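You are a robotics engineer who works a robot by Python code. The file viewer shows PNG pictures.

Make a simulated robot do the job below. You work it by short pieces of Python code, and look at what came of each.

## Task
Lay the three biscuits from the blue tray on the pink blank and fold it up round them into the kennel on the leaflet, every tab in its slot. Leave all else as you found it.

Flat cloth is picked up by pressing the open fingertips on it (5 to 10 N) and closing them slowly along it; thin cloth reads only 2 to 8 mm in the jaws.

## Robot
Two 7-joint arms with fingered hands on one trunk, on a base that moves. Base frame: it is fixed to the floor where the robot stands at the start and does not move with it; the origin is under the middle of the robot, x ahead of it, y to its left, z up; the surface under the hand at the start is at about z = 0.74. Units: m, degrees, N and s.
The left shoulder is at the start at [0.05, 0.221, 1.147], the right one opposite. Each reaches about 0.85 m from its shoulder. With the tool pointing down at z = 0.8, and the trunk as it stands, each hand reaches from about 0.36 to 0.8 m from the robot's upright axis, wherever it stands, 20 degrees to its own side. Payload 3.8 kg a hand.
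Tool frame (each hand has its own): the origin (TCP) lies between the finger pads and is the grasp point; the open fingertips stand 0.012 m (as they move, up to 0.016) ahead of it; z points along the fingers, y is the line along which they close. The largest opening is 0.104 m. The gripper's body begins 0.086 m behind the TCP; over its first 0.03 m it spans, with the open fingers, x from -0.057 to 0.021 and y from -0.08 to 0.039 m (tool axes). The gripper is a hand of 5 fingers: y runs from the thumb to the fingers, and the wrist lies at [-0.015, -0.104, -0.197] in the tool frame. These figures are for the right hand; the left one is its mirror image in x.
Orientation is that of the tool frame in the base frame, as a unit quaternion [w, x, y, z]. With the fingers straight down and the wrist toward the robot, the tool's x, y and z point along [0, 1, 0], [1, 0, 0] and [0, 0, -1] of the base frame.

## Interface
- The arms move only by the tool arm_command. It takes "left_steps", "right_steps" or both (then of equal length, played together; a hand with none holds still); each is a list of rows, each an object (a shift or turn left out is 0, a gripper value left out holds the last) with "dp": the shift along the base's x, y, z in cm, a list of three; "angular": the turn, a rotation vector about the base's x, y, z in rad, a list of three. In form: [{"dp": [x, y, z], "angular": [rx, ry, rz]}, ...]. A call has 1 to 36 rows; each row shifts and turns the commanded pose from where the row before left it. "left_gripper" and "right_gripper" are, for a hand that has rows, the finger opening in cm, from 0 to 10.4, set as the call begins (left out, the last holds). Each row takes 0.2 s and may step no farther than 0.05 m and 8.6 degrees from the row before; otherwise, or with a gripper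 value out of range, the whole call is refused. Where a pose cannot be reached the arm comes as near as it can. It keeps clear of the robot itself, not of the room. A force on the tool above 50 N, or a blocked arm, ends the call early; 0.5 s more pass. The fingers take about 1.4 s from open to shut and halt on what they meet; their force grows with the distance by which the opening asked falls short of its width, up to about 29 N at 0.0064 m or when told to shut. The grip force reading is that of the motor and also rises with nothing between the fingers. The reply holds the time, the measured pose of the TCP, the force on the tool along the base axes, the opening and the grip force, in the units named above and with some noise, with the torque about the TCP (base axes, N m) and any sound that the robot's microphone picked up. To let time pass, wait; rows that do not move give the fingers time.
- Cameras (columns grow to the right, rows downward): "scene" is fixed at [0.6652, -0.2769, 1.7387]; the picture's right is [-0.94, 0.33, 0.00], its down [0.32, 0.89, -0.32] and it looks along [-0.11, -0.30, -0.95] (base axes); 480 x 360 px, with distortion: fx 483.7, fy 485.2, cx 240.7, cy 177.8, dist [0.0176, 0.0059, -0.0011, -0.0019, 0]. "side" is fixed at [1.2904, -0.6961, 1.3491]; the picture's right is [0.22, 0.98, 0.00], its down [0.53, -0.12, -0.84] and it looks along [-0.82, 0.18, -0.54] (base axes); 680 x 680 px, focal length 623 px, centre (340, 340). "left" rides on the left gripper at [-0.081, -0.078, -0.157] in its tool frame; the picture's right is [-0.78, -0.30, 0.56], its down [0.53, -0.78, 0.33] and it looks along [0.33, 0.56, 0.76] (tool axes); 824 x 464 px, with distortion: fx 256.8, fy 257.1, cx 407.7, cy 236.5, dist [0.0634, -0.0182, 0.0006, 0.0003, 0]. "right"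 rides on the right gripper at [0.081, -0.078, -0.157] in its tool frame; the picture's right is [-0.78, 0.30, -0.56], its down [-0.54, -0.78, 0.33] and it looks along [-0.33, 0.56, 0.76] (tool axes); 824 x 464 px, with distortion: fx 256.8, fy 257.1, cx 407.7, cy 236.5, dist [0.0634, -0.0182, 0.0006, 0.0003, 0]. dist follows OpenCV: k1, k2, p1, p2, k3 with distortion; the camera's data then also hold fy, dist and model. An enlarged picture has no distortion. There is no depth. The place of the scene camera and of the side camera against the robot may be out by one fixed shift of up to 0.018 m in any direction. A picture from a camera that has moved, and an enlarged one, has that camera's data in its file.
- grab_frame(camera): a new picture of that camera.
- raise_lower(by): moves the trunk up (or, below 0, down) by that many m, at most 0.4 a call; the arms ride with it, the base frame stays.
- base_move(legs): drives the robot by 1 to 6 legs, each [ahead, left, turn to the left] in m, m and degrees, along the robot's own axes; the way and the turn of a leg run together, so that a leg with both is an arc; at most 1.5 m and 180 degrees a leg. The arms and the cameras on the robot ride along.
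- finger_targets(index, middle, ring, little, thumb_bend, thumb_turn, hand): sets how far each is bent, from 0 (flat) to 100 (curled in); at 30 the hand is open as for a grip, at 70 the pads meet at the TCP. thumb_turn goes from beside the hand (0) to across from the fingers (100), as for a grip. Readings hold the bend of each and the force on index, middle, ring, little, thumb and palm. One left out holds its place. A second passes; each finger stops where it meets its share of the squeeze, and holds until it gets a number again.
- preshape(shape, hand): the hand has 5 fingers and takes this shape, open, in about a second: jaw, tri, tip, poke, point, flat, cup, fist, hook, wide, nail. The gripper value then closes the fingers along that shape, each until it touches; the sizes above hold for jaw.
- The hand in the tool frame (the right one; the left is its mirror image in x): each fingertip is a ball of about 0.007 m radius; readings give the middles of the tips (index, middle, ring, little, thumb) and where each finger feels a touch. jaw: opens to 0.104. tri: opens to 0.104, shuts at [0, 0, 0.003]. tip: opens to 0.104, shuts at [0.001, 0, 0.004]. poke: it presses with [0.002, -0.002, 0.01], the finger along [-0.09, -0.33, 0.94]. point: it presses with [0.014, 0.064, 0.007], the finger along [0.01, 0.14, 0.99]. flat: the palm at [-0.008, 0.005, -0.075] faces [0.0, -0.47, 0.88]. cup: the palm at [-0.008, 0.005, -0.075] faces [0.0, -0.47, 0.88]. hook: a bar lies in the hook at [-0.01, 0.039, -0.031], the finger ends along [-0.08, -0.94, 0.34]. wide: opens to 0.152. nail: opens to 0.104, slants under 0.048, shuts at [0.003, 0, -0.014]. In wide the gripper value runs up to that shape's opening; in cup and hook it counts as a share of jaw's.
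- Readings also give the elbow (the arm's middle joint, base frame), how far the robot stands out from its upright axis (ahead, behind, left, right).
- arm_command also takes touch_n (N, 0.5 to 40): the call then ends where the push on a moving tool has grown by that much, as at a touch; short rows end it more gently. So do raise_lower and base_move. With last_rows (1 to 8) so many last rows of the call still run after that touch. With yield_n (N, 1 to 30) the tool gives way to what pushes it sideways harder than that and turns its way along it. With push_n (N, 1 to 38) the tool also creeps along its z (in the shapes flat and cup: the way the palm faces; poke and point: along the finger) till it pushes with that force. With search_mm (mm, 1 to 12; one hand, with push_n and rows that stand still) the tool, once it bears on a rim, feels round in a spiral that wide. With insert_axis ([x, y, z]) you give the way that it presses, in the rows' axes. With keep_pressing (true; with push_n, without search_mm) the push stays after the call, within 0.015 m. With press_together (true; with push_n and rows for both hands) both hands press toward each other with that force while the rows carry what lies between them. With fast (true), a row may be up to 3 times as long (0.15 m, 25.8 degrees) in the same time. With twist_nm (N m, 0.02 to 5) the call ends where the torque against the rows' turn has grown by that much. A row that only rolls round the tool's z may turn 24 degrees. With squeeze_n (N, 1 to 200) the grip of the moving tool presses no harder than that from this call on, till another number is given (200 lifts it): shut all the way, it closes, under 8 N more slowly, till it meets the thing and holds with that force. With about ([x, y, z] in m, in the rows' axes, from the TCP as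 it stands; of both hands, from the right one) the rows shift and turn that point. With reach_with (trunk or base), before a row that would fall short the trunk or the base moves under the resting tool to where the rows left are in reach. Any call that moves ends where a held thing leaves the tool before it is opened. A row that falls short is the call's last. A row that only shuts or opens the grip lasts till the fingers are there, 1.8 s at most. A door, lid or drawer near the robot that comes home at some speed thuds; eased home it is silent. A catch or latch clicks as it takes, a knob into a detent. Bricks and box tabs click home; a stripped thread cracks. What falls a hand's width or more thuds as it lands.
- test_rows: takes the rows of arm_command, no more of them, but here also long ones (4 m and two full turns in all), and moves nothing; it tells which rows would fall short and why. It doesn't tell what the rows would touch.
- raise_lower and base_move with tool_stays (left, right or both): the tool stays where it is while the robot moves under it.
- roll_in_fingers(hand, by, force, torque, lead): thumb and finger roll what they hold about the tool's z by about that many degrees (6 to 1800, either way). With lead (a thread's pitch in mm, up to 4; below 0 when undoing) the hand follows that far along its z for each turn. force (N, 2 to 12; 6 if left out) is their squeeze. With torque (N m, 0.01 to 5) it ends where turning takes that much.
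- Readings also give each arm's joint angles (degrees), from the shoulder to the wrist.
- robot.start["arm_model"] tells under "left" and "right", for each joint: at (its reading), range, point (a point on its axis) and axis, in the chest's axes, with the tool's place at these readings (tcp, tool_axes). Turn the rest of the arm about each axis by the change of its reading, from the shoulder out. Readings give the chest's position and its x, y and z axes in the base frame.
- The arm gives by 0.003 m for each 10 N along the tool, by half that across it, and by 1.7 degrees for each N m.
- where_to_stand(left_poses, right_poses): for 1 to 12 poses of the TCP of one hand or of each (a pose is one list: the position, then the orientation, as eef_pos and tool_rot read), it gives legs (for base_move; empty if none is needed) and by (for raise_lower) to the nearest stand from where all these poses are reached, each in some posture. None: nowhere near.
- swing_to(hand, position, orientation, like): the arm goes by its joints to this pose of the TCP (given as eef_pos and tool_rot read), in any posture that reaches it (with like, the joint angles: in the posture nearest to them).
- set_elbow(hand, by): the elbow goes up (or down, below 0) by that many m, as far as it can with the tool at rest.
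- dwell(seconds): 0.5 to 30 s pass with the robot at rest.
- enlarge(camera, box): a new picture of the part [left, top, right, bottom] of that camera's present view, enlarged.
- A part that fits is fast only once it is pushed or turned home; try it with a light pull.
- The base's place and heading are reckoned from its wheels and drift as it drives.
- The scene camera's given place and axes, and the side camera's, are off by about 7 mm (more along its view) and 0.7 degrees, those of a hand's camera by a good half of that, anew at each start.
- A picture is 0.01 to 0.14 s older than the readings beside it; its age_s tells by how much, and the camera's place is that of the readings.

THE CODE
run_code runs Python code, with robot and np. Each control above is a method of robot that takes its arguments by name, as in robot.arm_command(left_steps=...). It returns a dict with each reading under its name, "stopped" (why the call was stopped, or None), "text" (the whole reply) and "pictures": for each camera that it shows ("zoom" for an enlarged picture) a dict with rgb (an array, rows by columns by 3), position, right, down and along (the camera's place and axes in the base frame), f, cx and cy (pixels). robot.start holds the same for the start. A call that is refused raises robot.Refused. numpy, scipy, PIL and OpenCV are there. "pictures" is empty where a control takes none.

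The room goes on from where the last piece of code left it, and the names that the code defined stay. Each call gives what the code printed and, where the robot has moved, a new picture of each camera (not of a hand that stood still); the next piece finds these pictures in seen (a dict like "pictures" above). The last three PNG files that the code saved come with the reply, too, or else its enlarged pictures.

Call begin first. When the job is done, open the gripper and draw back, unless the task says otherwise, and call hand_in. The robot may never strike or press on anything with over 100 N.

Request:
begin()

```text
The code runs in /workdir/runs/start0.
time: 0.0
left_eef_pos: [0.4883, -0.0925, 1.0424]
left_tool_rot: [0.0, 0.707, 0.707, 0.001]
left_force: [-0.2, -0.3, 0.2]
left_ft_torque: [-0.01, 0.0, 0.0]
left_grip_width: 0.1036
left_grasp_force: 0.0
left_shape: jaw
left_bend: [30.0, 30.0, 30.0, 30.0, 30.0, 97.0]
left_finger forces: [0.0, 0.1, 0.0, 0.1, 0.0, 0.0]
left_fingertips: [[-0.0055, 0.058, 0.003], [0.0109, 0.0588, 0.0043], [0.029, 0.0599, -0.0005], [0.043, 0.0567, -0.0195], [-0.0003, -0.0584, 0.0018]]
left_joint angles: [75.7, -1.9, -53.7, 96.8, 25.7, -115.1, 61.5]
left_elbow: [0.3247, 0.1894, 1.0528]
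right_eef_pos: [0.3355, -0.5104, 0.8604]
right_tool_rot: [-0.001, 0.707, 0.707, -0.001]
right_force: [0.4, 0.2, 0.1]
right_ft_torque: [0.0, 0.0, 0.0]
right_grip_width: 0.1038
right_grasp_force: 0.2
right_shape: jaw
right_bend: [30.0, 30.0, 30.0, 30.0, 30.0, 97.0]
right_finger forces: [0.0, 0.1, 0.1, 0.0, 0.0, 0.0]
right_fingertips: [[0.0064, 0.0581, 0.0025], [-0.0106, 0.0588, 0.0033], [-0.0282, 0.0594, 0.0006], [-0.0437, 0.0564, -0.0194], [-0.0001, -0.0589, 0.0022]]
right_joint angles: [-37.6, 42.6, 54.9, 119.6, 69.1, -67.2, -11.9]
right_elbow: [-0.0793, -0.4382, 0.9957]
trunk travel left (down, up): [-0.225, 0.231]
robot x, y, heading: [-0.0002, -0.0013, 0.3]
stands out: [0.564, 0.33, 0.297, 0.572]
chest position: [0.0107, -0.0005, 1.1523]
chest axes: [[0.99, 0.0, -0.141], [0.0, 1.0, 0.0001], [0.141, -0.0001, 0.99]]
at 0 s; pictures: scene, right, left, side
```

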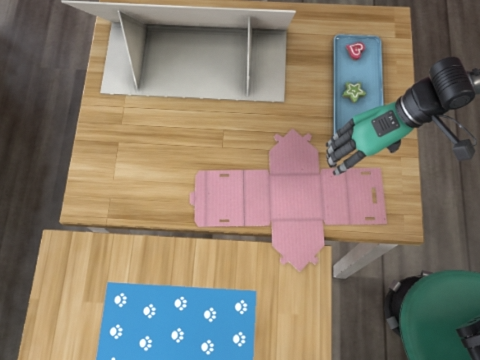

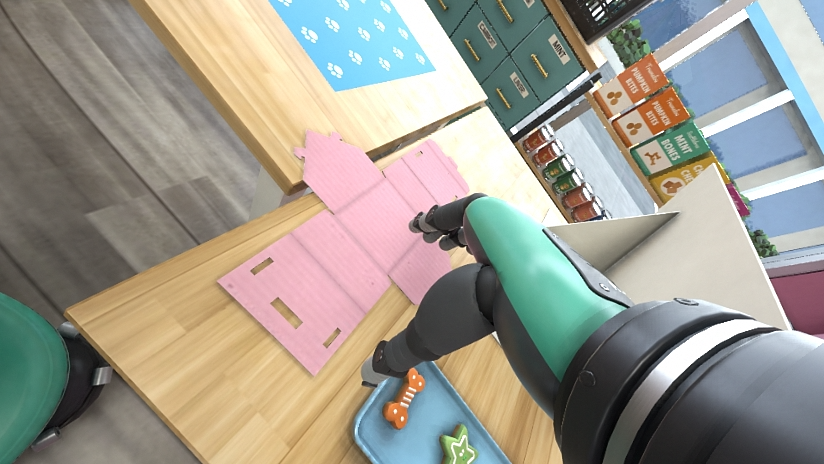

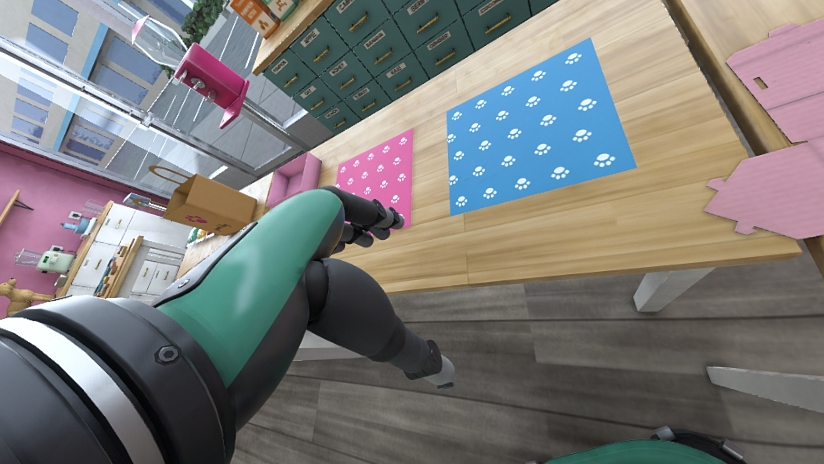

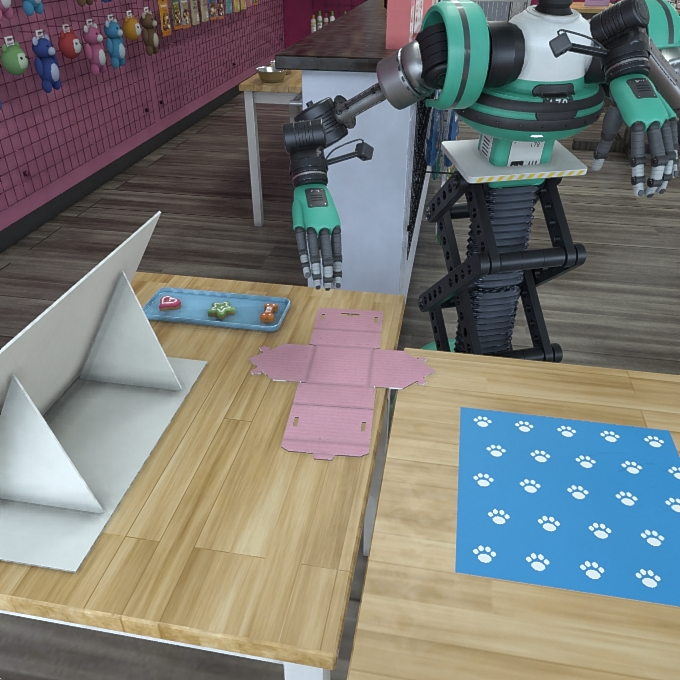

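```python
import json
print(robot.start.keys())
print(robot.start['arm_model'])
for k,v in robot.start['pictures'].items():
    print(k, {a:(b if a!='rgb' else b.shape) for a,b in v.items()})
r=robot.enlarge(camera='scene', box=[170,110,410,290])
r=robot.enlarge(camera='side', box=[230,280,460,480])
r=robot.enlarge(camera='scene', box=[50,0,310,130])
```

```text
dict_keys(['stopped', 'text', 'time', 'left_eef_pos', 'left_tool_rot', 'left_force', 'left_ft_torque', 'left_grip_width', 'left_grasp_force', 'left_shape', 'left_bend', 'left_finger forces', 'left_fingertips', 'left_joint angles', 'left_elbow', 'right_eef_pos', 'right_tool_rot', 'right_force', 'right_ft_torque', 'right_grip_width', 'right_grasp_force', 'right_shape', 'right_bend', 'right_finger forces', 'right_fingertips', 'right_joint angles', 'right_elbow', 'trunk travel left (down, up)', 'robot x, y, heading', 'stands out', 'chest position', 'chest axes', 'pictures', 'arm_model'])
{'left': {'at': [75.69, -1.9, -53.71, 96.78, 25.74, -115.07, 61.5], 'range': [[-66.0, 170.0], [-23.0, 147.0], [-147.0, 147.0], [2.0, 144.0], [-164.0, 164.0], [-115.0, 115.0], [-172.0, 172.0]], 'point': [[0.0398, 0.1522, 0.0002], [0.0398, 0.2213, 0.0002], [0.1246, 0.2184, -0.0214], [0.3261, 0.1878, -0.0547], [0.3555, 0.1004, 0.0036], [0.3567, -0.0771, 0.1386], [0.3957, -0.0771, 0.0998]], 'axis': [[0.0, -1.0, 0.0001], [0.247, 0.0001, 0.969], [-0.9685, 0.0332, 0.2469], [-0.2181, -0.5917, -0.7761], [-0.0051, 0.796, -0.6053], [-0.6202, -0.4774, -0.6224], [-0.7083, -0.0002, 0.7059]], 'slides': [False, False, False, False, False, False, False], 'tcp': [0.4879, -0.0921, -0.042], 'tool_axes': [[-0.0003, 1.0, -0.0001], [0.99, 0.0003, 0.1409], [0.1409, 0.0, -0.99]]}, 'right': {'at': [-37.63, 42.58, 54.91, 119.63, 69.09, -67.18, -11.9], 'range':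 [[-66.0, 170.0], [-23.0, 147.0], [-147.0, 147.0], [2.0, 144.0], [-164.0, 164.0], [-115.0, 115.0], [-172.0, 172.0]], 'point': [[0.0398, -0.1519, 0.0003], [0.0398, -0.2209, 0.0003], [0.0004, -0.2802, -0.0508], [-0.068, -0.4364, -0.1674], [0.0277, -0.4824, -0.1429], [0.2311, -0.5246, -0.0616], [0.27, -0.5247, -0.1005]], 'axis': [[0.0, -1.0, 0.0001], [-0.7921, 0.0001, 0.6104], [-0.4495, -0.6767, -0.5832], [-0.4107, -0.4232, 0.8076], [0.9118, -0.1892, 0.3645], [-0.1452, -0.9787, -0.1449], [0.7077, -0.0004, -0.7065]], 'slides': [False, False, False, False, False, False, False], 'tcp': [0.3621, -0.5098, -0.2423], 'tool_axes': [[-0.0005, 1.0, -0.0011], [0.9901, 0.0007, 0.14], [0.14, -0.0011, -0.9901]]}}
scene {'position': array([ 0.6652, -0.2769,  1.7387]), 'right': array([-0.9424,  0.3346,  0.    ]), 'down': array([ 0.317 ,  0.8928, -0.3199]), 'along': array([-0.107 , -0.3015, -0.9474]), 'f': 483.7, 'cx': 240.7, 'cy': 177.8, 'fy': 485.2, 'dist': array([ 0.0176,  0.0059, -0.0011, -0.0019,  0.    ]), 'model': 'radial', 'age_s': 0.101, 'rgb': (360, 480, 3)}
right {'position': array([ 0.2573, -0.4293,  1.0171]), 'right': array([ 0.2972, -0.7762,  0.5561]), 'down': array([-0.7774, -0.5348, -0.331 ]), 'along': array([ 0.5543, -0.334 , -0.7623]), 'f': 256.8, 'cx': 407.7, 'cy': 236.5, 'fy': 257.1, 'dist': array([ 0.0634, -0.0182,  0.0006,  0.0003,  0.    ]), 'model': 'radial', 'age_s': 0.027, 'rgb': (464, 824, 3)}
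left {'position': array([ 0.4115, -0.1746,  1.1991]), 'right': array([-0.2942, -0.7758, -0.5583]), 'down': array([-0.7769,  0.5344, -0.333 ]), 'along': array([ 0.5566,  0.3358, -0.7599]), 'f': 256.8, 'cx': 407.7, 'cy': 236.5, 'fy': 257.1, 'dist': array([ 0.0634, -0.0182,  0.0006,  0.0003,  0.    ]), 'model': 'radial', 'age_s': 0.019, 'rgb': (464, 824, 3)}
side {'position': array([ 1.2904, -0.6961,  1.3491]), 'right': array([0.2175, 0.9761, 0.    ]), 'down': array([ 0.5314, -0.1184, -0.8388]), 'along': array([-0.8187,  0.1824, -0.5445]), 'f': 623.0, 'cx': 340.0, 'cy': 340.0, 'age_s': 0.115, 'rgb': (680, 680, 3)}
at 0 s; pictures: 002_zoom.png, 003_zoom.png, 004_zoom.png
```

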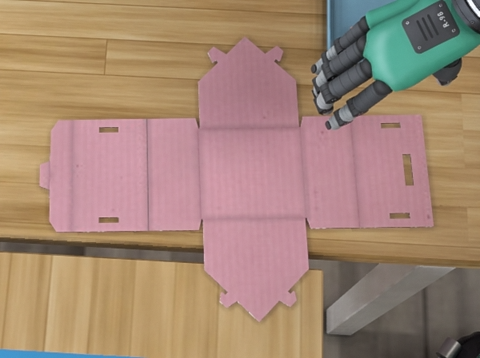

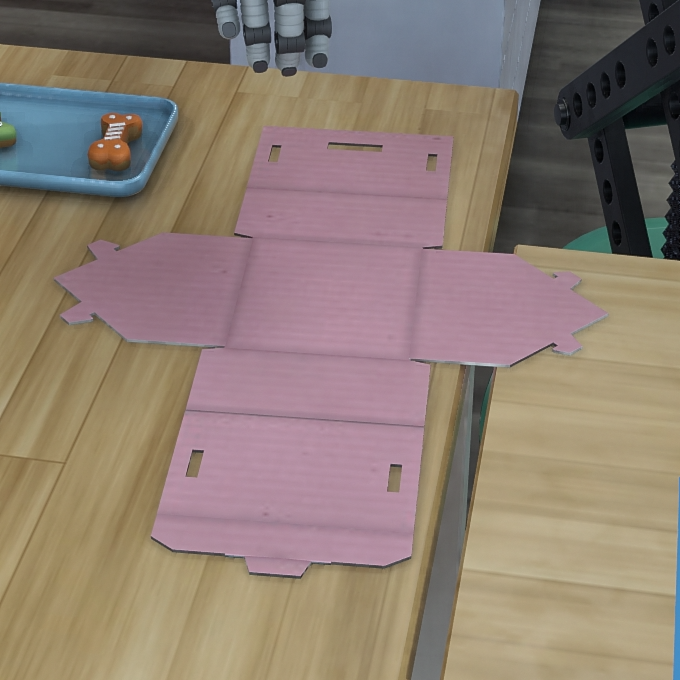

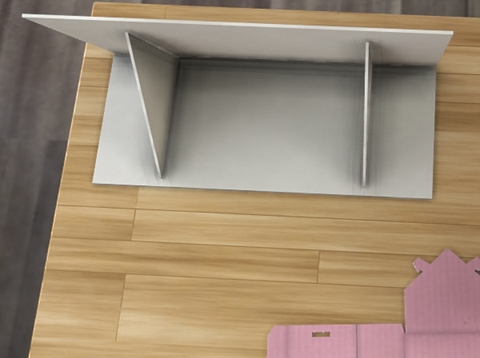

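```python
import cv2
from PIL import Image, ImageDraw
from scipy.spatial.transform import Rotation as R
np.set_printoptions(precision=4, suppress=True, linewidth=150)
def ray(p,u,v):
    K=np.array([[p['f'],0,p['cx']],[0,p.get('fy',p['f']),p['cy']],[0,0,1]])
    d=np.array(p.get('dist',np.zeros(5)),float)
    x,y=cv2.undistortPointsIter(np.array([[[u,v]]],float),K,d,None,None,(cv2.TERM_CRITERIA_COUNT|cv2.TERM_CRITERIA_EPS,100,1e-9))[0,0]
    r=np.array(p['right'])*x+np.array(p['down'])*y+np.array(p['along'])
    return np.array(p['position']), r/np.linalg.norm(r)
def bp(p,u,v,z=0.74):
    o,r=ray(p,u,v); return o+r*(z-o[2])/r[2]
def proj(p,X):
    X=np.atleast_2d(np.array(X,float))-np.array(p['position'])
    c=np.stack([X@np.array(p['right']),X@np.array(p['down']),X@np.array(p['along'])],1)
    K=np.array([[p['f'],0,p['cx']],[0,p.get('fy',p['f']),p['cy']],[0,0,1]])
    d=np.array(p.get('dist',np.zeros(5)),float)
    return cv2.projectPoints(c,np.zeros(3),np.zeros(3),K,d)[0][:,0]
def tri(obs):
    A=np.zeros((3,3));b=np.zeros(3)
    for p,u,v in obs:
        o,r=ray(p,u,v);M=np.eye(3)-np.outer(r,r);A+=M;b+=M@o
    X=np.linalg.solve(A,b)
    return X,[np.linalg.norm(np.cross(X-ray(p,u,v)[0],ray(p,u,v)[1])) for p,u,v in obs]
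P0=robot.start['pictures']
S=P0['scene'];D=P0['side']
for n,uv in dict(floor1=(269,174),floor2=(320,174),floor3=(323,220),floor4=(271,220),gab1=(293,129),gab2=(299,271),tab=(189,198),endA=(382,168),endB=(387,223),heart=(356,50),star=(353,92),tray1=(334,35),tray2=(381,36),st1=(101,93),st2=(284,101),st3=(287,30),t1=(411,8),t2=(423,242),t3=(60,222),t4=(95,5),u1=(331,246),u2=(43,230)).items():
    print(n,bp(S,*uv))
print(tri([(S,293,129),(D,249,374)]))
print(tri([(S,299,271),(D,435,373)]))
print(tri([(S,296,11),(D,160,211)]))
print(tri([(S,356,50),(D,170,302)]))
print(tri([(S,284,101),(D,207,361)]))
```

```text
floor1 [ 0.4912 -0.5823  0.74  ]
floor2 [ 0.3861 -0.5449  0.74  ]
floor3 [ 0.4196 -0.4477  0.74  ]
floor4 [ 0.5234 -0.4846  0.74  ]
gab1 [ 0.4025 -0.6643  0.74  ]
gab2 [ 0.507  -0.3656  0.74  ]
tab [ 0.6723 -0.5888  0.74  ]
endA [ 0.2527 -0.5122  0.74  ]
endB [ 0.2947 -0.3965  0.74  ]
heart [ 0.1855 -0.8048  0.74  ]
star [ 0.2373 -0.7045  0.74  ]
tray1 [ 0.2186 -0.8609  0.74  ]
tray2 [ 0.1131 -0.8202  0.74  ]
st1 [ 0.7871 -0.8964  0.74  ]
st2 [ 0.3963 -0.7365  0.74  ]
st3 [ 0.3204 -0.9121  0.74  ]
t1 [ 0.0102 -0.8682  0.74  ]
t2 [ 0.2413 -0.3347  0.74  ]
t3 [ 0.9436 -0.6295  0.74  ]
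t4 [ 0.7402 -1.1358  0.74  ]
u1 [ 0.4252 -0.3911  0.74  ]
u2 [ 0.9807 -0.6245  0.74  ]
(array([ 0.399 , -0.6666,  0.7137]), [np.float64(0.007843065998189385), np.float64(0.007843065998189076)])
(array([ 0.5087, -0.3633,  0.7425]), [np.float64(0.0024142287840495055), np.float64(0.0024142287840494023)])
(array([ 0.3862, -0.7668,  1.0128]), [np.float64(0.0028166198687359627), np.float64(0.0028166198687360616)])
(array([ 0.1961, -0.7912,  0.7585]), [np.float64(0.0035662184515925146), np.float64(0.003566218451592616)])
(array([ 0.3997, -0.7298,  0.7486]), [np.float64(0.0026343572878158826), np.float64(0.0026343572878159767)])
at 0 s; pictures: none, as the robot has not moved
```

```python
ST={'r':robot.start}
def q2R(q): return R.from_quat([q[1],q[2],q[3],q[0]])
def R2q(r):
    x,y,z,w=r.as_quat(); return [float(w),float(x),float(y),float(z)]
def upd(r):
    if 'right_eef_pos' in r: ST['r']=r
    return r
def pose(h):
    r=ST['r']; return np.array(r[h+'_eef_pos']), q2R(r[h+'_tool_rot'])
def rows_between(p0,r0,p1,r1,step=0.04,ang=8.0,n=None):
    dp=np.array(p1)-p0; rv=(r1*r0.inv()).as_rotvec()
    if n is None: n=max(1,int(np.ceil(np.linalg.norm(dp)/step)),int(np.ceil(np.degrees(np.linalg.norm(rv))/ang)))
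    return [{'dp':[float(a) for a in dp*100/n],'angular':[float(a) for a in rv/n]} for _ in range(n)]
def brief(r,hs=('left','right')):
    s=f"t={r.get('time')} stopped={r.get('stopped')}"
    for h in hs:
        s+=f"\n {h}: p={r[h+'_eef_pos']} q={r[h+'_tool_rot']} F={r[h+'_force']} w={r[h+'_grip_width']} ff={r[h+'_finger forces']} J={r[h+'_joint angles']}"
    extra=[l for l in r['text'].split('\n') if not any(l.startswith(k) for k in ('time','left_','right_','trunk travel','robot x','stands out','chest'))]
    if extra: s+='\n  >> '+' | '.join(extra)
    print(s)
RDOWN=R.from_matrix(np.array([[0,1,0],[1,0,0],[0,0,-1]]).T)
def Rz(a): return R.from_euler('z',a,degrees=True)
p,r0=pose('right')
rows=rows_between(p,r0,[0.2,-0.6,1.05],Rz(-60)*RDOWN)
print(robot.test_rows(right_steps=rows)['text'])
r=upd(robot.arm_command(right_steps=rows)); print(r['text'])
```

```text
every row is in reach
right fingertips at the last pose, as now bent (base frame): [[0.234, -0.647, 1.048], [0.22, -0.656, 1.047], [0.205, -0.665, 1.051], [0.191, -0.67, 1.07], [0.171, -0.548, 1.049]]
time: 2.1
left_eef_pos: [0.4882, -0.0925, 1.0424]
left_tool_rot: [0.0, 0.707, 0.707, 0.001]
left_force: [0.8, -0.3, 0.6]
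left_ft_torque: [0.01, 0.01, 0.03]
left_grip_width: 0.1036
left_grasp_force: 0.1
left_shape: jaw
left_bend: [30.0, 30.0, 30.0, 30.0, 30.0, 97.0]
left_finger forces: [0.0, 0.0, 0.0, 0.0, 0.1, 0.0]
left_fingertips: [[-0.0055, 0.058, 0.003], [0.0109, 0.0588, 0.0043], [0.029, 0.0599, -0.0005], [0.043, 0.0567, -0.0195], [-0.0003, -0.0584, 0.0018]]
left_joint angles: [75.5, -1.8, -53.8, 96.8, 25.7, -115.0, 61.5]
left_elbow: [0.3252, 0.1861, 1.0535]
right_eef_pos: [0.1996, -0.6005, 1.0511]
right_tool_rot: [0.002, 0.966, 0.26, 0.002]
right_force: [0.4, 0.6, -0.7]
right_ft_torque: [-0.02, 0.01, -0.04]
right_grip_width: 0.1038
right_grasp_force: 0.1
right_shape: jaw
right_bend: [30.0, 30.0, 30.0, 30.0, 30.0, 97.0]
right_finger forces: [0.0, 0.0, 0.0, 0.0, 0.1, 0.0]
right_fingertips: [[0.0064, 0.0581, 0.0025], [-0.0106, 0.0588, 0.0033], [-0.0282, 0.0594, 0.0006], [-0.0437, 0.0564, -0.0194], [-0.0001, -0.0589, 0.0022]]
right_joint angles: [-39.8, 43.5, 93.3, 128.7, 56.6, -105.7, 34.3]
right_elbow: [-0.0935, -0.4452, 1.0201]
right joints allow a turn about the tool's z of: [40.0, -120.0]
trunk travel left (down, up): [-0.225, 0.231]
robot x, y, heading: [-0.0002, -0.0013, 0.3]
stands out: [0.564, 0.33, 0.297, 0.681]
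chest position: [0.0112, 0.0002, 1.1542]
chest axes: [[0.9902, 0.0, -0.1398], [0.0, 1.0, 0.0002], [0.1398, -0.0002, 0.9902]]
at 2 s; pictures: scene, right, side
```

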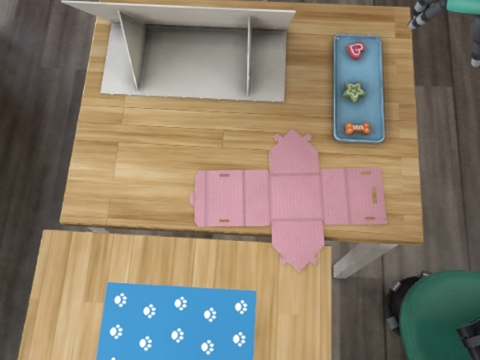

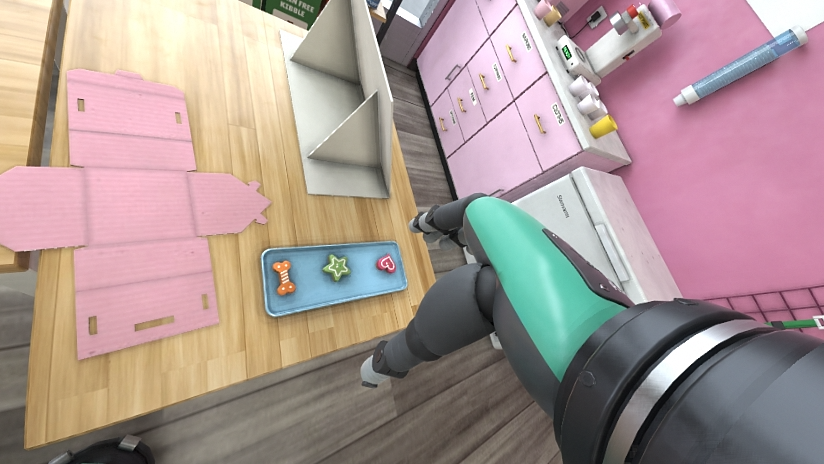

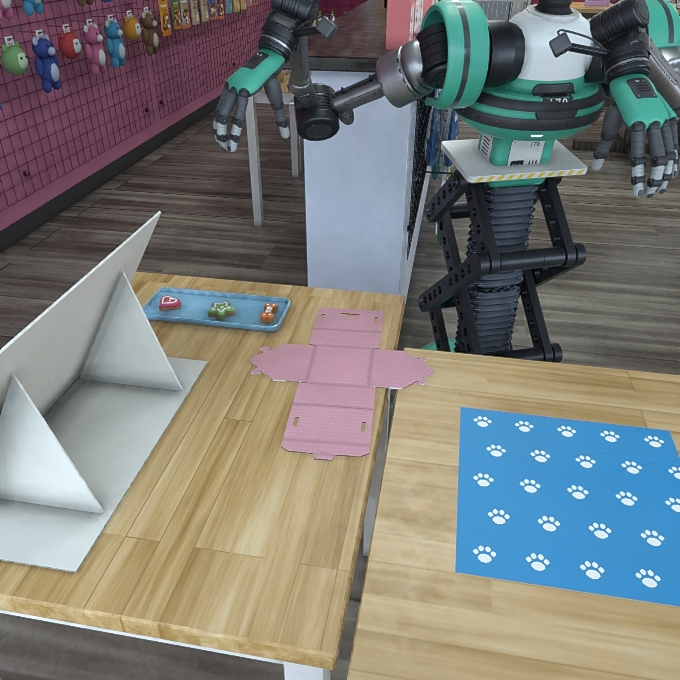

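```python
P1=seen
print(bp(D,408,290,0),bp(D,412,255,0),bp(D,277,55,1.05),bp(D,400,58,1.05), bp(D,258,225,0))
for uv in [(495,347),(455,195),(418,68)]: print(bp(P1['right'],*uv,0))
p,r0=pose('right')
rows=rows_between(p,r0,[0.08,-0.68,1.05],Rz(-140)*RDOWN)
print(robot.test_rows(right_steps=rows)['text'])
r=upd(robot.arm_command(right_steps=rows)); brief(r)
```

```text
[-1.0777  0.1477  0.    ] [-1.4265  0.2807  0.    ] [-0.7258 -0.4396  1.05  ] [-0.5938 -0.0972  1.05  ] [-1.9828 -0.4337  0.    ]
[-0.6784 -1.6583  0.    ]
[ 0.2982 -2.1517  0.    ]
[ 1.4255 -2.6433  0.    ]
right hand would fall short: row 8, 9, 10, 11 (row 8: joint 1, 6 at its end (1 is at the shoulder); short by 0.005 m and 4.0 degrees; another posture of the arm reaches the last pose; with reach_with the robot looks for a place from which the rows are in reach)
right fingertips at the last pose, as now bent (base frame): [[0.04, -0.721, 1.047], [0.028, -0.708, 1.046], [0.017, -0.695, 1.05], [0.009, -0.682, 1.069], [0.125, -0.641, 1.048]]
t=4.2 stopped=None
 left: p=[0.4888, -0.0925, 1.0421] q=[-0.001, 0.707, 0.707, 0.0] F=[0.7, 0.3, -0.6] w=0.1036 ff=[0.0, 0.0, 0.0, 0.0, 0.0, 0.0] J=[75.3, -1.8, -53.9, 96.7, 25.7, -114.8, 61.5]
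 right: p=[0.1218, -0.6529, 1.0493] q=[-0.002, 0.98, -0.201, 0.0] F=[0.1, 0.8, -0.5] w=0.1038 ff=[0.1, 0.1, 0.1, 0.1, 0.0, 0.0] J=[-65.3, 45.2, 101.6, 121.0, 50.8, -115.7, 80.0]
  >> right hand out of reach, approached as far as the arm can: row 8 (row 8: joint 1, 6 at its end (1 is at the shoulder); short by 0.008 m and 5.0 degrees) | right joints allow a turn about the tool's z of: [0.0, -150.0]
at 4 s; pictures: scene, right, side
```

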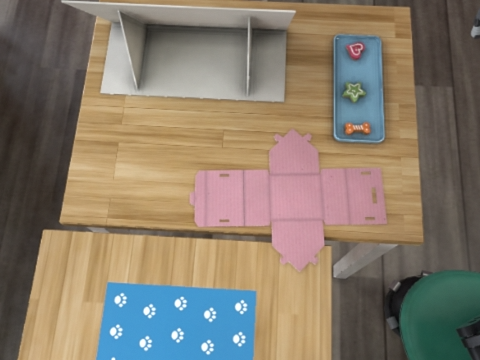

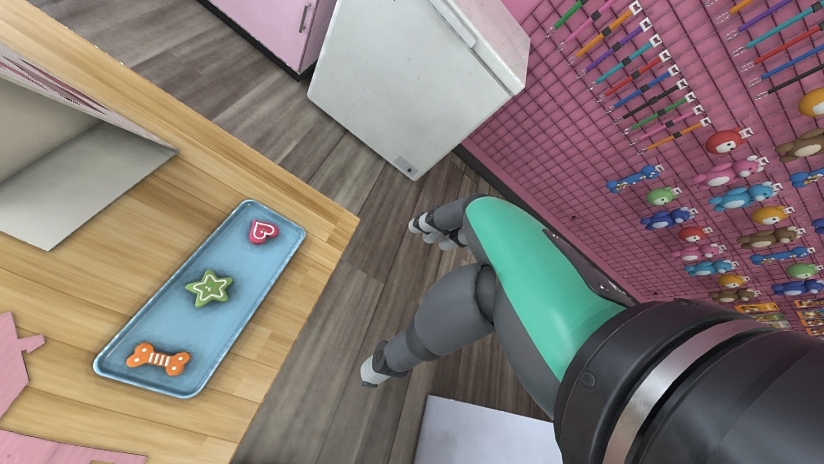

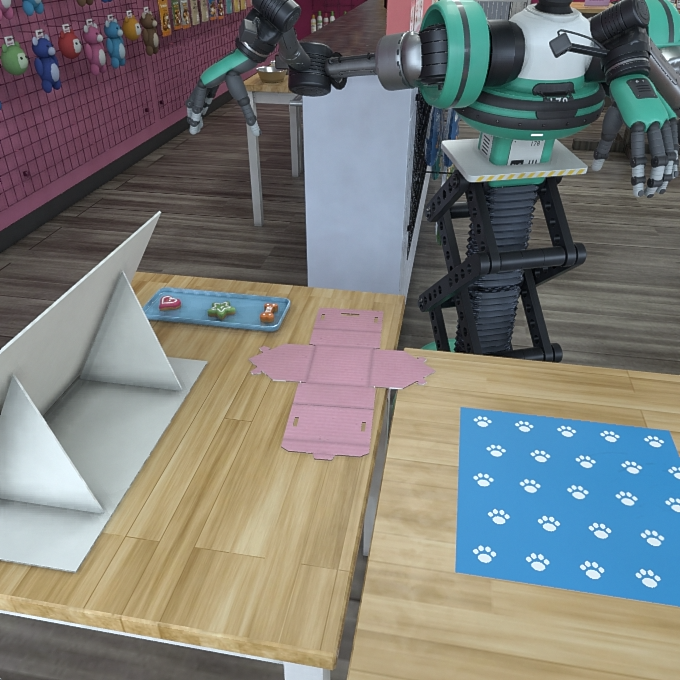

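```python
P2=seen
for uv in [(428,395),(550,421),(414,182),(308,96),(360,218),(230,463)]: print(uv,bp(P2['right'],*uv,0),bp(P2['right'],*uv,0.74))
# camera in tool frame
def cam_in_tool(h,pic,r):
    p=np.array(r[h+'_eef_pos']);Rt=q2R(r[h+'_tool_rot']).as_matrix()
    return Rt.T@(pic['position']-p), Rt.T@np.stack([pic['right'],pic['down'],pic['along']],1)
CAM={h:cam_in_tool(h,robot.start['pictures'][h],robot.start) for h in('left','right')}
print(CAM)
# arm model
AM=robot.start['arm_model']
def fk(h,q,upto=None):
    m=AM[h];T=np.eye(4);pts=[]
    for i in range(7):
        a=np.array(m['axis'][i]);a/=np.linalg.norm(a);c=np.array(m['point'][i])
        pts.append(T[:3,:3]@c+T[:3,3])
        Ri=R.from_rotvec(a*np.radians(q[i]-m['at'][i])).as_matrix()
        Ti=np.eye(4);Ti[:3,:3]=Ri;Ti[:3,3]=c-Ri@c
        T=T@Ti
    return T[:3,:3]@np.array(m['tcp'])+T[:3,3], T[:3,:3]@np.array(m['tool_axes']).T, np.array(pts)
def chest(r=None):
    r=r or ST['r']; return np.array(r['chest position']), np.array(r['chest axes']).T
def fkw(h,q,ch=None):
    c,A=ch or chest(); p,Rm,pts=fk(h,q); return c+A@p, A@Rm, c+pts@A.T
print(fkw('right',ST['r']['right_joint angles']), pose('right')[0], pose('right')[1].as_matrix())
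print(fk('right',[0]*7)); print(fk('left',[0]*7))
```

```text
(428, 395) [-0.6896 -0.3726  0.    ] [-0.1276 -0.5209  0.74  ]
(550, 421) [-1.6679 -0.129   0.    ] [-0.5051 -0.4269  0.74  ]
(414, 182) [-0.67   -1.6264  0.    ] [-0.12   -1.0049  0.74  ]
(308, 96) [ 0.0589 -1.9495  0.    ] [ 0.1614 -1.1296  0.74  ]
(360, 218) [-0.2845 -1.2564  0.    ] [ 0.0288 -0.8621  0.74  ]
(230, 463) [ 0.115 -0.29   0.   ] [ 0.183  -0.4891  0.74  ]
{'left': (array([-0.0819, -0.0766, -0.1569]), array([[-0.7766,  0.5339,  0.3347],
       [-0.295 , -0.7774,  0.5555],
       [ 0.5568,  0.3327,  0.7612]])), 'right': (array([ 0.0811, -0.0786, -0.1565]), array([[-0.7762, -0.5348, -0.334 ],
       [ 0.2956, -0.7765,  0.5565],
       [-0.5569,  0.3332,  0.7607]]))}
(array([ 0.1217, -0.6528,  1.0493]), array([[ 0.9193, -0.3935,  0.0015],
       [-0.3935, -0.9193,  0.0047],
       [-0.0004, -0.0049, -0.9999]]), array([[ 0.0509, -0.1524,  1.1492],
       [ 0.0509, -0.2214,  1.1492],
       [-0.0083, -0.2836,  1.1315],
       [-0.1283, -0.4491,  1.1017],
       [-0.045 , -0.5013,  1.1487],
       [ 0.1488, -0.5518,  1.247 ],
       [ 0.1358, -0.582 ,  1.203 ]])) [ 0.1218 -0.6529  1.0493] [[ 0.9193 -0.3936  0.0008]
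 [-0.3936 -0.9193  0.0039]
 [-0.0008 -0.0039 -1.    ]]
(array([ 0.0047, -0.206 , -0.8401]), array([[ 0.0001,  0.7987, -0.6017],
       [ 1.    , -0.0001, -0.0001],
       [-0.0001, -0.6017, -0.7987]]), array([[ 0.0398, -0.1519,  0.0003],
       [ 0.0398, -0.2209,  0.0003],
       [ 0.0398, -0.2209, -0.0873],
       [ 0.0695, -0.221 , -0.2918],
       [ 0.04  , -0.2209, -0.3967],
       [ 0.04  , -0.2209, -0.6197],
       [ 0.04  , -0.221 , -0.6747]]))
(array([ 0.0045,  0.2062, -0.8402]), array([[ 0.    ,  0.7987, -0.6017],
       [ 1.    , -0.0001, -0.    ],
       [-0.0001, -0.6017, -0.7987]]), array([[ 0.0398,  0.1522,  0.0002],
       [ 0.0398,  0.2213,  0.0002],
       [ 0.0398,  0.2213, -0.0874],
       [ 0.0694,  0.2213, -0.2917],
       [ 0.0399,  0.2212, -0.3968],
       [ 0.0399,  0.2212, -0.6198],
       [ 0.0399,  0.2213, -0.6748]]))
at 4 s; pictures: none, as the robot has not moved
```

```python
p,r0=pose('right'); pl,rl=pose('left')
n=16
rr=rows_between(p,r0,[0.36,-0.36,1.05],Rz(-10)*RDOWN,n=n)
ll=rows_between(pl,rl,[0.38,0.25,1.05],RDOWN,n=n)
print(robot.test_rows(right_steps=rr,left_steps=ll)['text'])
r=upd(robot.arm_command(right_steps=rr,left_steps=ll)); brief(r); print(r['stands out'])
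r=upd(robot.base_move(legs=[[0,0,-22.5]])); brief(r); print(r['robot x, y, heading'])
```

```text
right hand would fall short: row 11 (row 11: joint 4 at its end (1 is at the shoulder); short by 0.024 m and 6.0 degrees; another posture of the arm reaches the last pose; with reach_with the robot looks for a place from which the rows are in reach)
left fingertips at the last pose, as now bent (base frame): [[0.437, 0.244, 1.047], [0.438, 0.261, 1.046], [0.439, 0.278, 1.05], [0.436, 0.293, 1.069], [0.32, 0.25, 1.048]]
right fingertips at the last pose, as now bent (base frame): [[0.417, -0.364, 1.046], [0.415, -0.381, 1.045], [0.412, -0.398, 1.049], [0.407, -0.412, 1.068], [0.3, -0.35, 1.047]]
t=6.9 stopped=None
 left: p=[0.4111, 0.1424, 1.0467] q=[0.001, 0.707, 0.707, 0.001] F=[-0.2, -0.5, 0.6] w=0.1041 ff=[0.0, 0.0, 0.0, 0.0, 0.0, 0.1] J=[84.6, 57.4, -56.0, 137.5, 65.0, -100.5, 69.9]
 right: p=[0.2773, -0.4624, 1.0502] q=[-0.003, 0.925, 0.381, -0.001] F=[-0.2, 0.3, 0.4] w=0.1038 ff=[0.1, 0.0, 0.0, 0.0, 0.0, 0.0] J=[-51.0, 54.6, 92.6, 143.9, 68.9, -102.1, 54.1]
  >> right hand out of reach, approached as far as the arm can: row 11 (row 11: joint 4 at its end (1 is at the shoulder); short by 0.013 m and 3.0 degrees) | left joints allow a turn about the tool's z of: [230.0, -130.0] | right joints allow a turn about the tool's z of: [30.0, -140.0]
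[0.488, 0.33, 0.522, 0.544]
t=8.5 stopped=None
 left: p=[0.4365, -0.02, 1.0455] q=[0.0, 0.828, 0.561, 0.0] F=[-0.7, -0.3, 0.7] w=0.1041 ff=[0.0, 0.0, 0.1, 0.1, 0.0, 0.0] J=[84.7, 57.3, -56.0, 137.4, 65.1, -100.7, 69.9]
 right: p=[0.086, -0.5329, 1.0503] q=[-0.002, 0.98, 0.198, 0.001] F=[0.3, 0.1, 0.1] w=0.1038 ff=[0.0, 0.0, 0.0, 0.1, 0.0, 0.0] J=[-50.9, 54.5, 92.6, 143.9, 68.9, -102.0, 54.2]
[-0.0043, -0.002, -21.9]
at 8 s; pictures: scene, right, left, side
```

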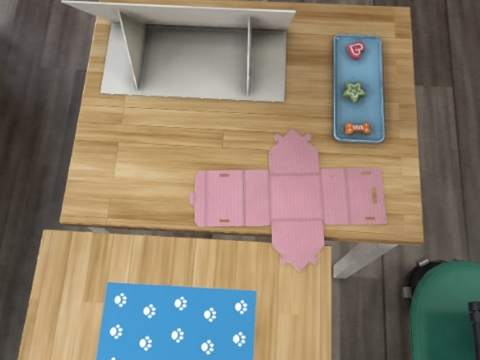

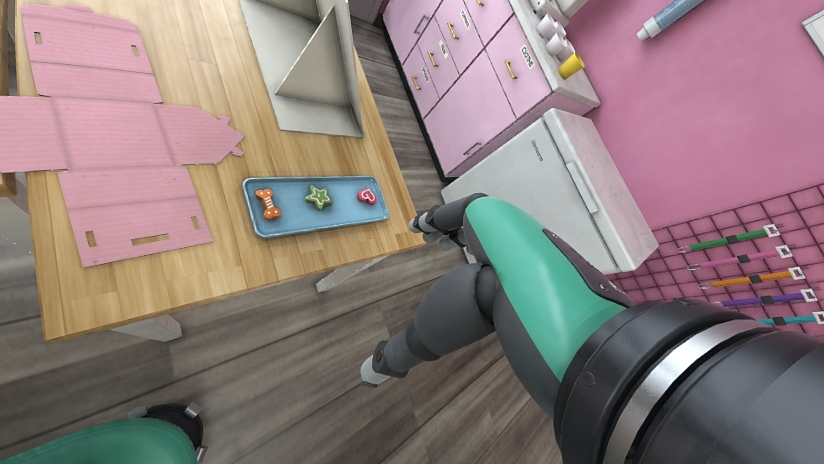

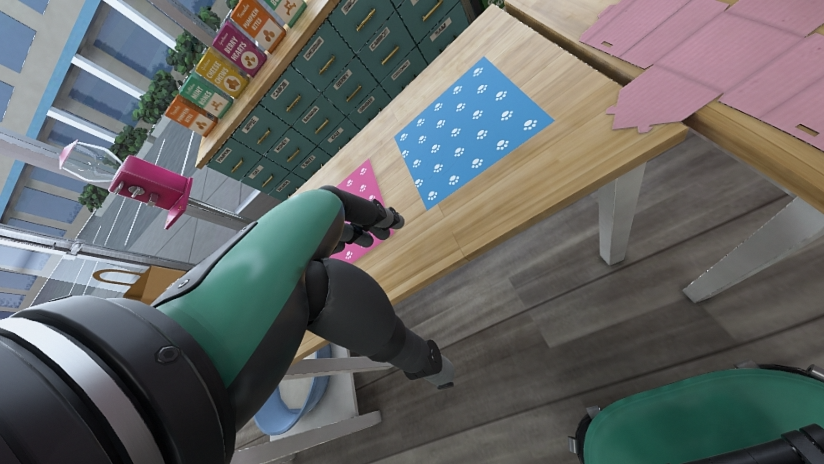

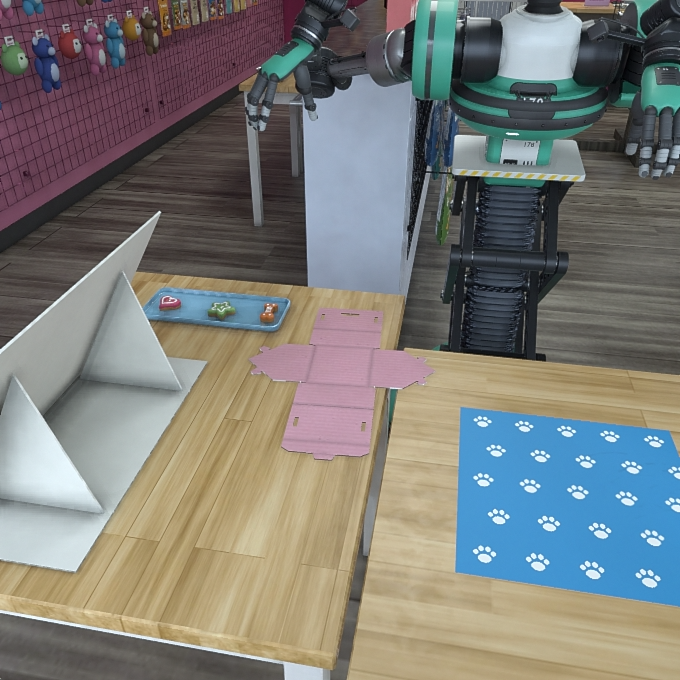

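```python
P3=seen
def uv_(X,a=-21.9):
    return Rz(-a).apply(X)
for uv,z in [((196,405),0.1),((182,338),0),((178,320),0),((318,290),0),((46,341),0.74),((425,244),0.74)]: print(uv,uv_(bp(P3['right'],*uv,z)))
for uv,z in [((586,408),0.1),((692,302),0),((612,264),0)]: print(uv,uv_(bp(P3['left'],*uv,z)))
print(uv_([-0.69,-0.373,0]),uv_([-0.594,-0.097,1.05]),uv_([-0.726,-0.44,1.05]))
```

```text
(196, 405) [ 0.1583 -0.284   0.1   ]
(182, 338) [ 0.363  -0.2769  0.    ]
(178, 320) [ 0.4244 -0.2764  0.    ]
(318, 290) [ 0.3758 -0.7352  0.    ]
(46, 341) [ 0.3547 -0.2197  0.74  ]
(425, 244) [ 0.3458 -0.7754  0.74  ]
(586, 408) [0.2192 0.1966 0.1   ]
(692, 302) [ 0.3803 -0.2322  0.    ]
(612, 264) [ 0.5761 -0.1384  0.    ]
[-0.5011 -0.6034  0.    ] [-0.515  -0.3116  1.05  ] [-0.5095 -0.679   1.05  ]
at 8 s; pictures: none, as the robot has not moved
```

```python
r=upd(robot.base_move(legs=[[0,-0.52,0]])); brief(r); print(r['robot x, y, heading'], r['stands out'])
```

```text
t=12.4 stopped=None
 left: p=[0.2435, -0.5047, 1.0476] q=[-0.001, 0.825, 0.565, 0.001] F=[-0.3, -0.5, -0.1] w=0.1041 ff=[0.1, 0.0, 0.0, 0.0, 0.1, 0.0] J=[84.7, 57.3, -56.0, 137.5, 65.1, -100.6, 69.9]
 right: p=[-0.1011, -1.0206, 1.0485] q=[-0.002, 0.979, 0.202, 0.001] F=[0.4, 0.2, 0.5] w=0.1038 ff=[0.0, 0.0, 0.1, 0.1, 0.1, 0.0] J=[-51.0, 54.6, 92.6, 143.9, 68.8, -102.0, 54.2]
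[-0.1879, -0.4868, -21.3] [0.488, 0.368, 0.521, 0.545]
at 12 s; pictures: scene, right, left, side
```

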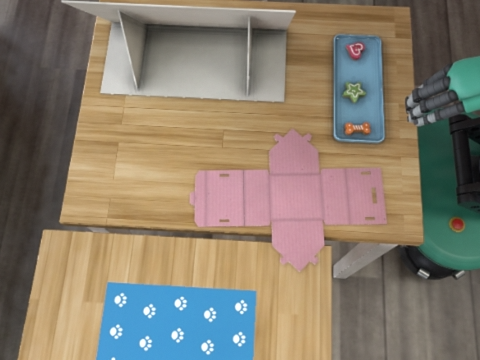

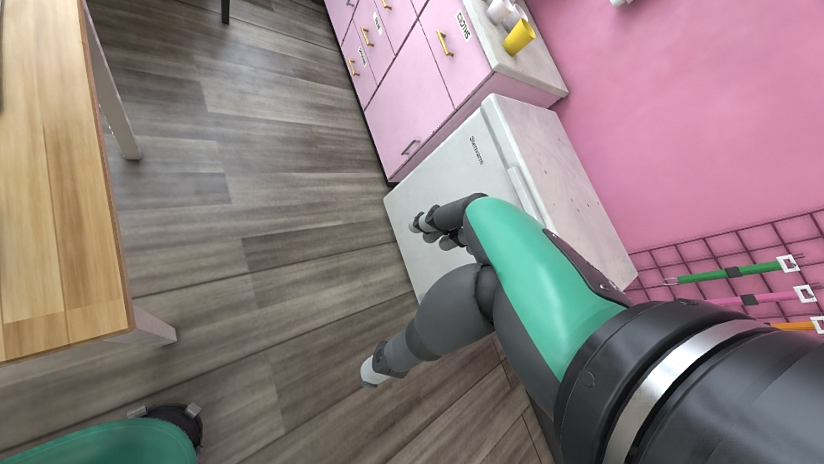

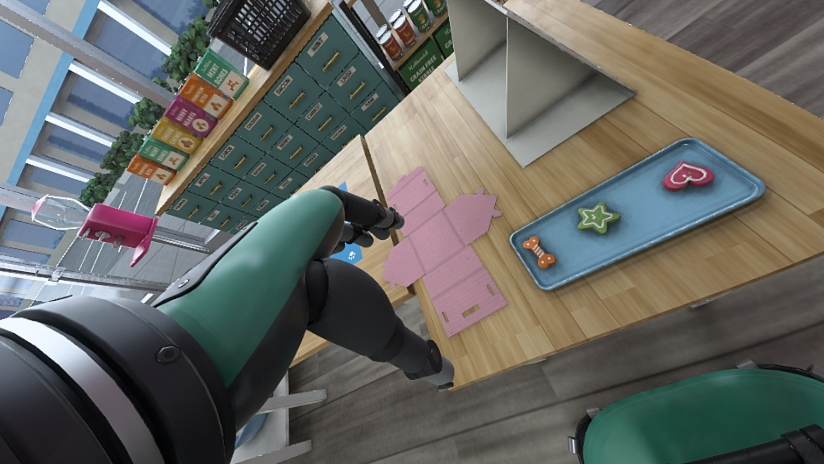

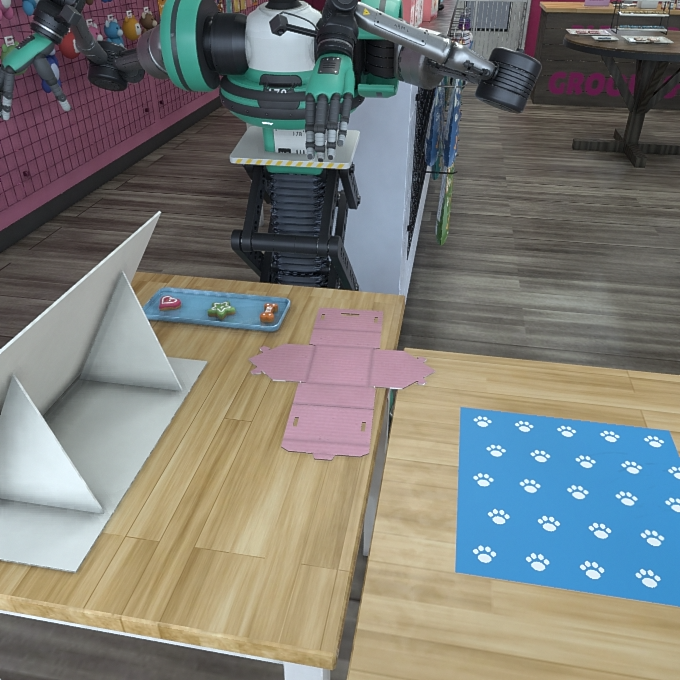

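```python
from scipy.optimize import least_squares
def ik(h,p,Rt,q0,ch=None,wq=0.0005):
    rng=np.array(AM[h]['range']);q0=np.clip(np.array(q0,float),rng[:,0]+1.01,rng[:,1]-1.01)
    ch=ch or chest()
    def f(q):
        pp,Rm,_=fkw(h,q,ch)
        return np.concatenate([(pp-p)*10,R.from_matrix(Rm@Rt.as_matrix().T).as_rotvec(),wq*np.radians(q-q0)*10])
    s=least_squares(f,q0,bounds=(rng[:,0]+1,rng[:,1]-1))
    e=f(s.x);return s.x,np.linalg.norm(e[:3])/10,np.degrees(np.linalg.norm(e[3:6]))
TA=-21.9
def W(u,v,z): return Rz(TA).apply([u,v,z])
def campose(h,p,Rt):
    c,M=CAM[h];Mw=Rt.as_matrix()@M
    d=dict(P0[h]);d.update(position=np.array(p)+Rt.apply(c),right=Mw[:,0],down=Mw[:,1],along=Mw[:,2]);return d
board=[[0.32,-0.912,0.74],[0.386,-0.767,1.013],[0.386+0.39,-0.767-0.165,1.013],[0.32+0.39,-0.912-0.165,0.74]]
pt=W(0.62,-0.93,1.02);Rt=Rz(TA+35)*R.from_euler('y',-15,degrees=True)*RDOWN
print(proj(campose('right',pt,Rt),board))
p,r0=pose('right')
rows=rows_between(p,r0,pt,Rt)
print(robot.test_rows(right_steps=rows)['text'])
```

```text
[[225.3521 243.4725]
 [212.5901 -31.4247]
 [429.1232  80.2984]
 [395.6661 207.1573]]
every row is in reach
right fingertips at the last pose, as now bent (base frame): [[0.283, -1.074, 1.034], [0.288, -1.091, 1.033], [0.291, -1.108, 1.037], [0.288, -1.124, 1.055], [0.174, -1.106, 1.005]]
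at 12 s; pictures: scene, side
```

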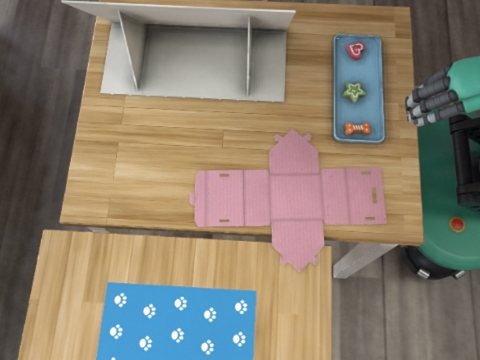

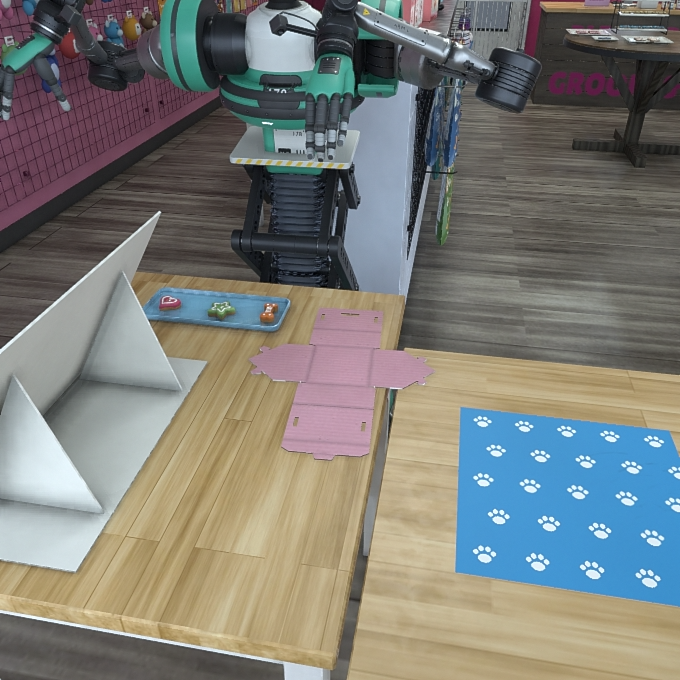

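```python
pt=W(0.72,-0.98,1.04);Rt=Rz(TA+35)*R.from_euler('y',-22,degrees=True)*RDOWN
pp=proj(campose('right',pt,Rt),board);print(pp)
rows=rows_between(p,r0,pt,Rt)
print(robot.test_rows(right_steps=rows)['text'])
r=upd(robot.arm_command(right_steps=rows)); brief(r)
z=robot.enlarge(camera='right',box=[max(0,int(pp[:,0].min())-20),max(0,int(pp[:,1].min())-20),int(pp[:,0].max())+20,int(pp[:,1].max())+20])
```

```text
[[ 80.5815 264.2205]
 [ 46.5932 -70.531 ]
 [368.1854  86.7798]
 [344.0825 221.7403]]
right hand would fall short: row 11 (row 11: joint 1, 5 at its end (1 is at the shoulder); short by 0.021 m and 4.0 degrees; the last pose is in reach with the trunk moved by -0.1 m; with reach_with the robot looks for a place from which the rows are in reach)
right fingertips at the last pose, as now bent (base frame): [[0.355, -1.159, 1.061], [0.36, -1.175, 1.06], [0.363, -1.192, 1.064], [0.357, -1.208, 1.081], [0.25, -1.189, 1.018]]
t=15.1 stopped=None
 left: p=[0.2419, -0.5039, 1.0479] q=[0.0, 0.826, 0.564, 0.001] F=[0.3, 0.4, 0.1] w=0.1041 ff=[0.0, 0.0, 0.0, 0.0, 0.1, 0.1] J=[84.4, 57.4, -56.2, 137.5, 64.9, -100.4, 69.9]
 right: p=[0.2855, -1.1672, 1.0433] q=[0.117, 0.633, 0.752, 0.145] F=[-0.2, 0.0, 0.2] w=0.1038 ff=[0.0, 0.0, 0.0, 0.0, 0.0, 0.0] J=[-67.7, 130.0, 61.6, 33.4, 161.7, -56.4, -67.6]
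  >> right hand out of reach, approached as far as the arm can: row 11 (row 11: joint 1, 5 at its end (1 is at the shoulder); short by 0.019 m and 3.0 degrees) | right joints allow a turn about the tool's z of: [60.0, 0.0]
at 15 s; pictures: scene, right, side, 021_zoom.png
```

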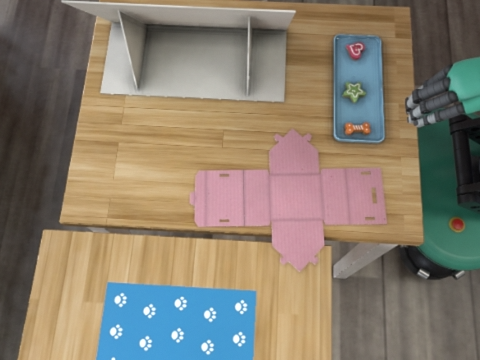

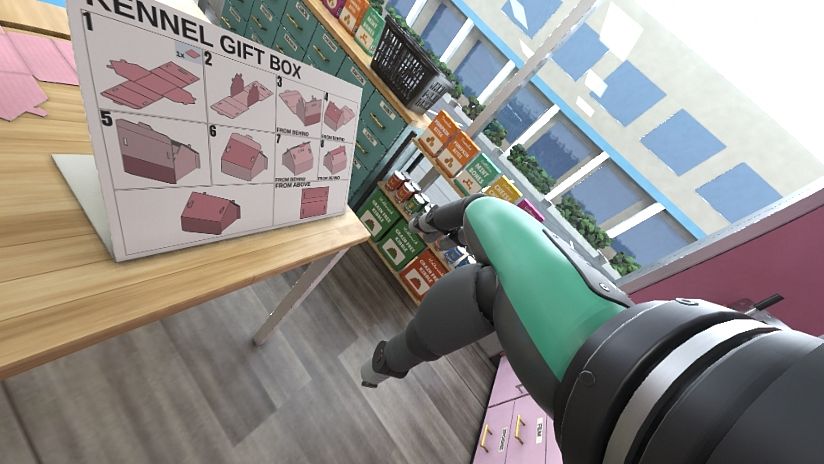

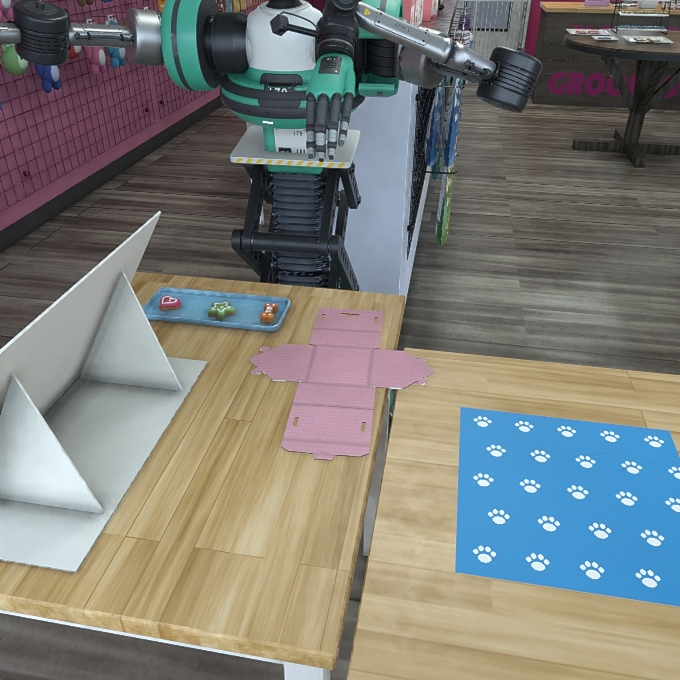

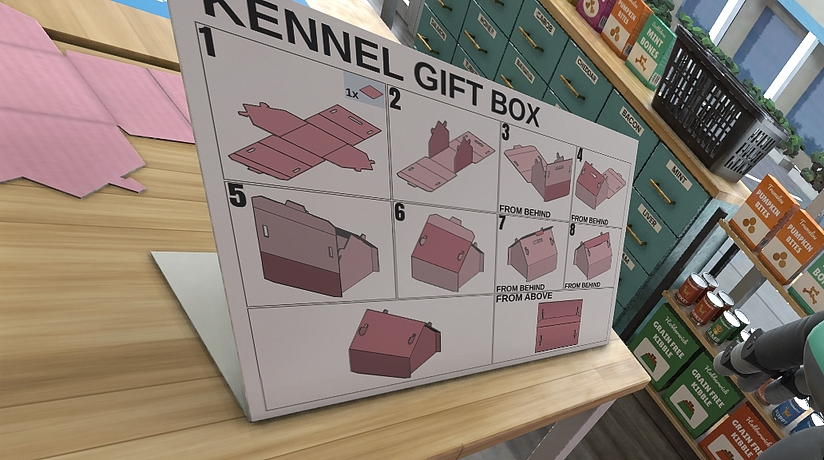

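```python
Z0=z['pictures']['zoom']
# board plane via homography from corners in Z0 (frame lines)
src=np.float32([[195,21],[630,150],[609,338],[263,411]])
Wd,Hd=2000,1200
Hm=cv2.getPerspectiveTransform(src,np.float32([[0,0],[Wd,0],[Wd,Hd],[0,Hd]]))
def KR(p): return np.array([[p['f'],0,p['cx']],[0,p.get('fy',p['f']),p['cy']],[0,0,1]])@np.stack([p['right'],p['down'],p['along']])
acc=np.zeros((Hd,Wd,3),np.uint8)
for box in [[80,0,380,260],[90,40,220,125],[100,105,230,190],[200,50,330,130],[200,115,330,190],[265,70,365,135],[265,125,365,185],[160,175,260,240],[270,175,350,230]]:
    zz=robot.enlarge(camera='right',box=box)['pictures']['zoom']
    Hz=Hm@KR(Z0)@np.linalg.inv(KR(zz))
    w=cv2.warpPerspective(zz['rgb'],Hz,(Wd,Hd),flags=cv2.INTER_CUBIC);m=cv2.warpPerspective(np.ones(zz['rgb'].shape[:2],np.uint8),Hz,(Wd,Hd),flags=cv2.INTER_NEAREST)
    m=cv2.erode(m,np.ones((7,7),np.uint8))>0
    acc[m]=w[m]
acc=np.clip(acc*1.4,0,255).astype(np.uint8)
Image.fromarray(acc).save('leaflet.png')
Image.fromarray(acc[:860,:1000]).save('leafL.png');Image.fromarray(acc[:,1000:]).save('leafR.png')
```

```text
at 15 s; pictures: leaflet.png, leafL.png, leafR.png
```

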